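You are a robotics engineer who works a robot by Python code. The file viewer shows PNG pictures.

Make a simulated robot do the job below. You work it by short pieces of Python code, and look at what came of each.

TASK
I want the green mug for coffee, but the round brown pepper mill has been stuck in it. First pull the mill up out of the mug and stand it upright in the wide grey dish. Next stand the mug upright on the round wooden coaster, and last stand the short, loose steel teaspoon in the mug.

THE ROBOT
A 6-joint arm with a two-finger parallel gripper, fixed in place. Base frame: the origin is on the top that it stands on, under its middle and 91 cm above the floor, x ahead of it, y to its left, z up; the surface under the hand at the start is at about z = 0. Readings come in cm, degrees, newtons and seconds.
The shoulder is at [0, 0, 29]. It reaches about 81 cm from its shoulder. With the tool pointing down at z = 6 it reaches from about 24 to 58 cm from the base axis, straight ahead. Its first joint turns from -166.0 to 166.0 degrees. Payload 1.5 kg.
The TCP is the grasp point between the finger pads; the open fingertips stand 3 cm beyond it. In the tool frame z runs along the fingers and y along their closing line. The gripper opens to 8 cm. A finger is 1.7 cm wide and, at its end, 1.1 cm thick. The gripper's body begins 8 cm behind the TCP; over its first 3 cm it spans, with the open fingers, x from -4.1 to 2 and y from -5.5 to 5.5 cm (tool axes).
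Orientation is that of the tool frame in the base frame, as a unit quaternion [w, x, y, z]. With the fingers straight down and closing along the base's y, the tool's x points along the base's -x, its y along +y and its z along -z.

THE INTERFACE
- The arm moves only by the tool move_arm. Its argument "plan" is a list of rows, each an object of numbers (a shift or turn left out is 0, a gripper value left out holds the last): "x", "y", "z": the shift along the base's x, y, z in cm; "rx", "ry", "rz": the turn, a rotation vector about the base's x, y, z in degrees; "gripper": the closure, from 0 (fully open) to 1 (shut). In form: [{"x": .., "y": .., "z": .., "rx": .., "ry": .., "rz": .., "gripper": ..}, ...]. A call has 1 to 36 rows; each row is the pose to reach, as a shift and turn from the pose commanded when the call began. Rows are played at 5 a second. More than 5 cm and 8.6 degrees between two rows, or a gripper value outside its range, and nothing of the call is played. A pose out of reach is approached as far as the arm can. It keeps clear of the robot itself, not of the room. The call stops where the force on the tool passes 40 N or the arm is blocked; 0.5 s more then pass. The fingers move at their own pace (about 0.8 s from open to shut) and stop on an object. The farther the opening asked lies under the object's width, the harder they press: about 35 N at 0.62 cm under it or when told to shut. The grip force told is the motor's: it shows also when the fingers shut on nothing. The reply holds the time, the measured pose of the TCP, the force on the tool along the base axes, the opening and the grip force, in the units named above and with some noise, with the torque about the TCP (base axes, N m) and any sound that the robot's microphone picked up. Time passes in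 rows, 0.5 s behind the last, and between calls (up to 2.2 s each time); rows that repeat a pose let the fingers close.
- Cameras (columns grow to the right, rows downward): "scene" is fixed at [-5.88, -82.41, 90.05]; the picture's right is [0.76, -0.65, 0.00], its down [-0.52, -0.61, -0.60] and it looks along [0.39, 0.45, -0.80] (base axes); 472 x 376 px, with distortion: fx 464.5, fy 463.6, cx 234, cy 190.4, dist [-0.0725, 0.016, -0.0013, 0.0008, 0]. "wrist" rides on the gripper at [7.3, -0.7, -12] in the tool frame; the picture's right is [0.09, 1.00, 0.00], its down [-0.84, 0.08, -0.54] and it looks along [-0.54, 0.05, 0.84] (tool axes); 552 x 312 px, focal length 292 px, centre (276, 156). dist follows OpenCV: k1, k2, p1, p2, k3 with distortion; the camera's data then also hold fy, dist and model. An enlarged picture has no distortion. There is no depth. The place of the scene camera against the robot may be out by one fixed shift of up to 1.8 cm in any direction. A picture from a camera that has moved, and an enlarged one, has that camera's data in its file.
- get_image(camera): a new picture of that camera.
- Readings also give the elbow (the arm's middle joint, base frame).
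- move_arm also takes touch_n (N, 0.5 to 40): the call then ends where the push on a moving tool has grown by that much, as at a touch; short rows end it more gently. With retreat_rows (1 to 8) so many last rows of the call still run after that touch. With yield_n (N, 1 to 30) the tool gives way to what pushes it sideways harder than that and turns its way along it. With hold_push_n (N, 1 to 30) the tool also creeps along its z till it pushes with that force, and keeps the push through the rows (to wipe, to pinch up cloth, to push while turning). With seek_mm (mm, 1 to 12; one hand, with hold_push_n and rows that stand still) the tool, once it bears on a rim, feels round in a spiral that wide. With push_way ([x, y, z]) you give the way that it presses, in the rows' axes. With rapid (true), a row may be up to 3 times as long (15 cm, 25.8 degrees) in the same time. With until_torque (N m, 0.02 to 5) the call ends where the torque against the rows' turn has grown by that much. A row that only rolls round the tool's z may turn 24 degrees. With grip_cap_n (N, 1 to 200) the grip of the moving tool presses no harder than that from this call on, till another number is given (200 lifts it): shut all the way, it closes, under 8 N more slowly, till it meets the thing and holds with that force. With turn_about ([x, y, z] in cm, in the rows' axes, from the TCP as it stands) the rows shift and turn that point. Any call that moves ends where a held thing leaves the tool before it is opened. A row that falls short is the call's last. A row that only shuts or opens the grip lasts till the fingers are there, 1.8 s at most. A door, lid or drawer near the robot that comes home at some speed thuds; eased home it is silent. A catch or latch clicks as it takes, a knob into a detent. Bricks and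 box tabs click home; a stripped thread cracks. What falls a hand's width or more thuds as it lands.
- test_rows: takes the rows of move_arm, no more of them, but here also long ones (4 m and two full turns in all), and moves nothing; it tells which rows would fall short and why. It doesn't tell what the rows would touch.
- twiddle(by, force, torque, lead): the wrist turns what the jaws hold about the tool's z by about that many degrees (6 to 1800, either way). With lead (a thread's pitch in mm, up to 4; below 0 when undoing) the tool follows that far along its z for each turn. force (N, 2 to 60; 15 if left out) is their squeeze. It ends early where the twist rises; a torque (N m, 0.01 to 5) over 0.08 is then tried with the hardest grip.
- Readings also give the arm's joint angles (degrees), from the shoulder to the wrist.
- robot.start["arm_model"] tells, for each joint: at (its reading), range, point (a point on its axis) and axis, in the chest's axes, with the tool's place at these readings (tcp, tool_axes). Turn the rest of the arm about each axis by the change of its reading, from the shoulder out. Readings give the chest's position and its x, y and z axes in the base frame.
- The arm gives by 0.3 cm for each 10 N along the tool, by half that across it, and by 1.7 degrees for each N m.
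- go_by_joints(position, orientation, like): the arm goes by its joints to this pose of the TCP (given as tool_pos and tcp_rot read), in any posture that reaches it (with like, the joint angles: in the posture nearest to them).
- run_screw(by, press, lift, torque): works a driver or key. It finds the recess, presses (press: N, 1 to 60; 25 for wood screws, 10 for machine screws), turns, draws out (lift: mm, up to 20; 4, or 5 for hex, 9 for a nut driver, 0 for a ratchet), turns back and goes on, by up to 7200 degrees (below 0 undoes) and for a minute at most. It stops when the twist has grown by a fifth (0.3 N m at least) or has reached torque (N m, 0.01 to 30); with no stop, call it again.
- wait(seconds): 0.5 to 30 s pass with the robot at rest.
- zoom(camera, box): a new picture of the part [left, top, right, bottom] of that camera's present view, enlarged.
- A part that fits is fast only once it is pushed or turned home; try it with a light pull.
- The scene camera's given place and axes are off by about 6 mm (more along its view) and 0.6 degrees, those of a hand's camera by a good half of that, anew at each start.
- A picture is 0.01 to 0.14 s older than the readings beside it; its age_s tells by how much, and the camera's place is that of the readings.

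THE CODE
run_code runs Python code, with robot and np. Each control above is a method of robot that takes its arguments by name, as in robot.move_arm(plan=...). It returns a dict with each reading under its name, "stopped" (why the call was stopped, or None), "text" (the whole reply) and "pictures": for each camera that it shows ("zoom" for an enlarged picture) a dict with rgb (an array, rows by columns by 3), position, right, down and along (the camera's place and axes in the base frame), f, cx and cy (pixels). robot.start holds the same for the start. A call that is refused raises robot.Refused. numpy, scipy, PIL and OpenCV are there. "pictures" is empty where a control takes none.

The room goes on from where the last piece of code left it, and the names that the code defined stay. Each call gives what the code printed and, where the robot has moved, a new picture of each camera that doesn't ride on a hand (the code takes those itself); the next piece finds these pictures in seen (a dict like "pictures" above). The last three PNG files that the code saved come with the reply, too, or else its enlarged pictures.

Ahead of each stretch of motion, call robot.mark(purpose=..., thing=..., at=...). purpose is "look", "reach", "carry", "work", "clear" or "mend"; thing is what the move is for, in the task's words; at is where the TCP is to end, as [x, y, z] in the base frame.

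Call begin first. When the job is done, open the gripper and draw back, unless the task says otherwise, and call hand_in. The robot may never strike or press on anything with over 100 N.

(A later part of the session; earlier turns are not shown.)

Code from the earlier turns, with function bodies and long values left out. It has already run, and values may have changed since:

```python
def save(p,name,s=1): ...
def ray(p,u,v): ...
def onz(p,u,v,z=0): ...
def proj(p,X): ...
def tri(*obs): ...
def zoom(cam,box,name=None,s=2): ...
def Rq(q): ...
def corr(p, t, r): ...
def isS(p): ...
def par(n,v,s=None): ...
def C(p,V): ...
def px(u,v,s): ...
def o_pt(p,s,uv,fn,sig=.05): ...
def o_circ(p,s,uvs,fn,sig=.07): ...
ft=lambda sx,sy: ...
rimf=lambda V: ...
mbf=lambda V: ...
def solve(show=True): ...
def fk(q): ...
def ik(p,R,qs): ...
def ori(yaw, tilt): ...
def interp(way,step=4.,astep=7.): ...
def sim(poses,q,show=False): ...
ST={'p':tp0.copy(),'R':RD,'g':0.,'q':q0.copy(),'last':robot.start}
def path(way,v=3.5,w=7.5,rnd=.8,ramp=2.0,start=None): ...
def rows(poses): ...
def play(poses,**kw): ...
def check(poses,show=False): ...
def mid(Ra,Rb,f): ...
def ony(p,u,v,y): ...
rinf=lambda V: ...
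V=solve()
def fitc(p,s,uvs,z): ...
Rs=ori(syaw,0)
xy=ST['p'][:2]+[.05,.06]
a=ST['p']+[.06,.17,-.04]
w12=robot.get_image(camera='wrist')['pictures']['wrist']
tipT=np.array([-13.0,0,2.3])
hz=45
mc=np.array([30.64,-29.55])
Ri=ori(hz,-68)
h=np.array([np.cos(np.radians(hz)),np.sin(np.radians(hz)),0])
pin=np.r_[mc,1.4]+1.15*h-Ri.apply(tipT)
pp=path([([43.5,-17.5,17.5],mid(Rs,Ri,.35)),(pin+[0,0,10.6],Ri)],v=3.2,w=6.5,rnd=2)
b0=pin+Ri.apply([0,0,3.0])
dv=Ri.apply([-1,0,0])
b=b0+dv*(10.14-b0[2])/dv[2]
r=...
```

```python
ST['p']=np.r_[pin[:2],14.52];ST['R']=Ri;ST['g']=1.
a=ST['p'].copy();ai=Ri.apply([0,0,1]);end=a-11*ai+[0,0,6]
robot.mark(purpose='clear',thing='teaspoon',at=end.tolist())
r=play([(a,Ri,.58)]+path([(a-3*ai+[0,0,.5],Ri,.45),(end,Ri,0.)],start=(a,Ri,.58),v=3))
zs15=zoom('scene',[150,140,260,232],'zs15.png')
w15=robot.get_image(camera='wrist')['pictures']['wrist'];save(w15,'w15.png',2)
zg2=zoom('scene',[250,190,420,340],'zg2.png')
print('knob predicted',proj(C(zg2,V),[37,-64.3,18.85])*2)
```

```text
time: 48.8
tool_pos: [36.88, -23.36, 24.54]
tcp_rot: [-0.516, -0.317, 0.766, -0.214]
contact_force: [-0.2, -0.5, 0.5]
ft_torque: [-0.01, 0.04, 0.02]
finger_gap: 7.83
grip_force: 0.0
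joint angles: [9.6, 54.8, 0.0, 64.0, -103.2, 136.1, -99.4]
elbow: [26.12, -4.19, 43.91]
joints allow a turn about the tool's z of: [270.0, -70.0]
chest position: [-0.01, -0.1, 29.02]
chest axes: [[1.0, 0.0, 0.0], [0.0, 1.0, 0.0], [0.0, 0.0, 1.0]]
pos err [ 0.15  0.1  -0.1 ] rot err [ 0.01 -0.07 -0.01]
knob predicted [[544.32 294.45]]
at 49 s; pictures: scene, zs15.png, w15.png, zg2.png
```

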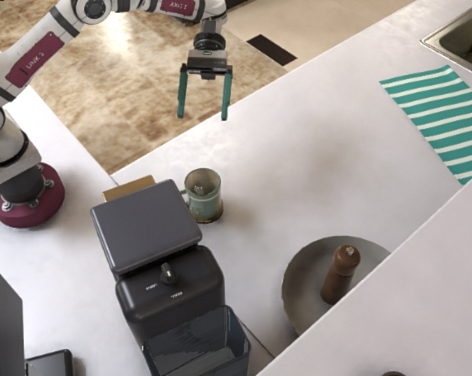

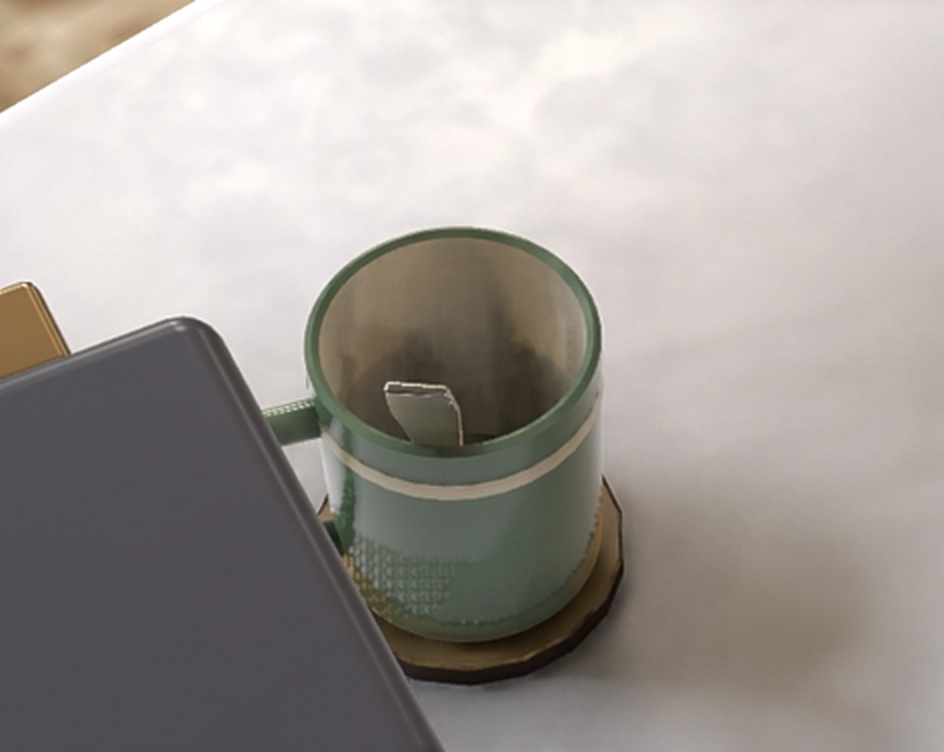

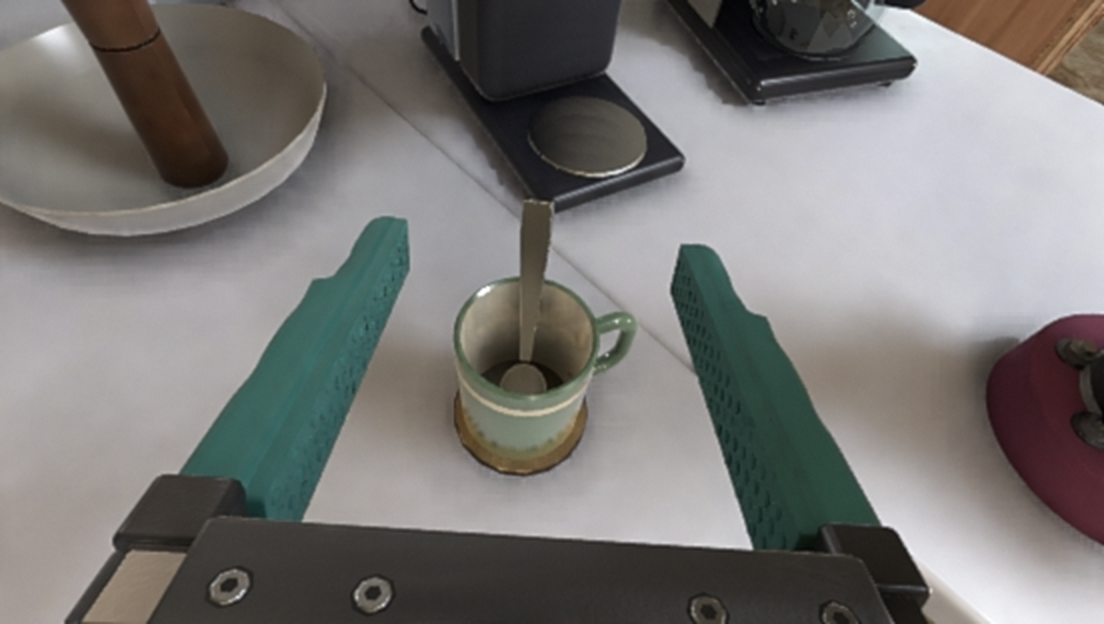

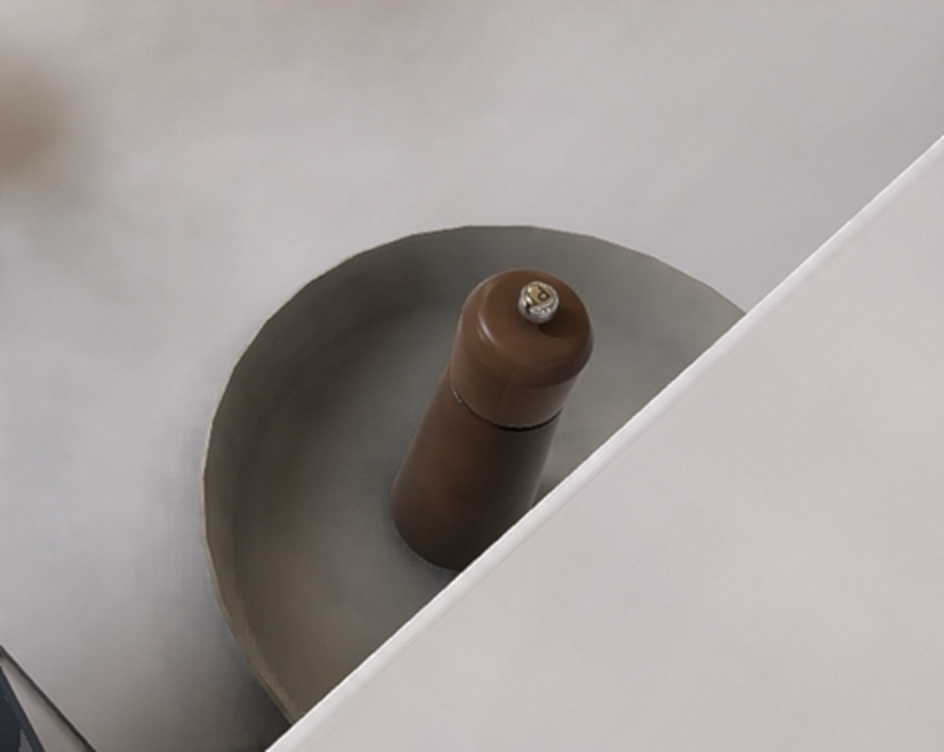

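Request:
hand_in()

```text
Handed in.
```

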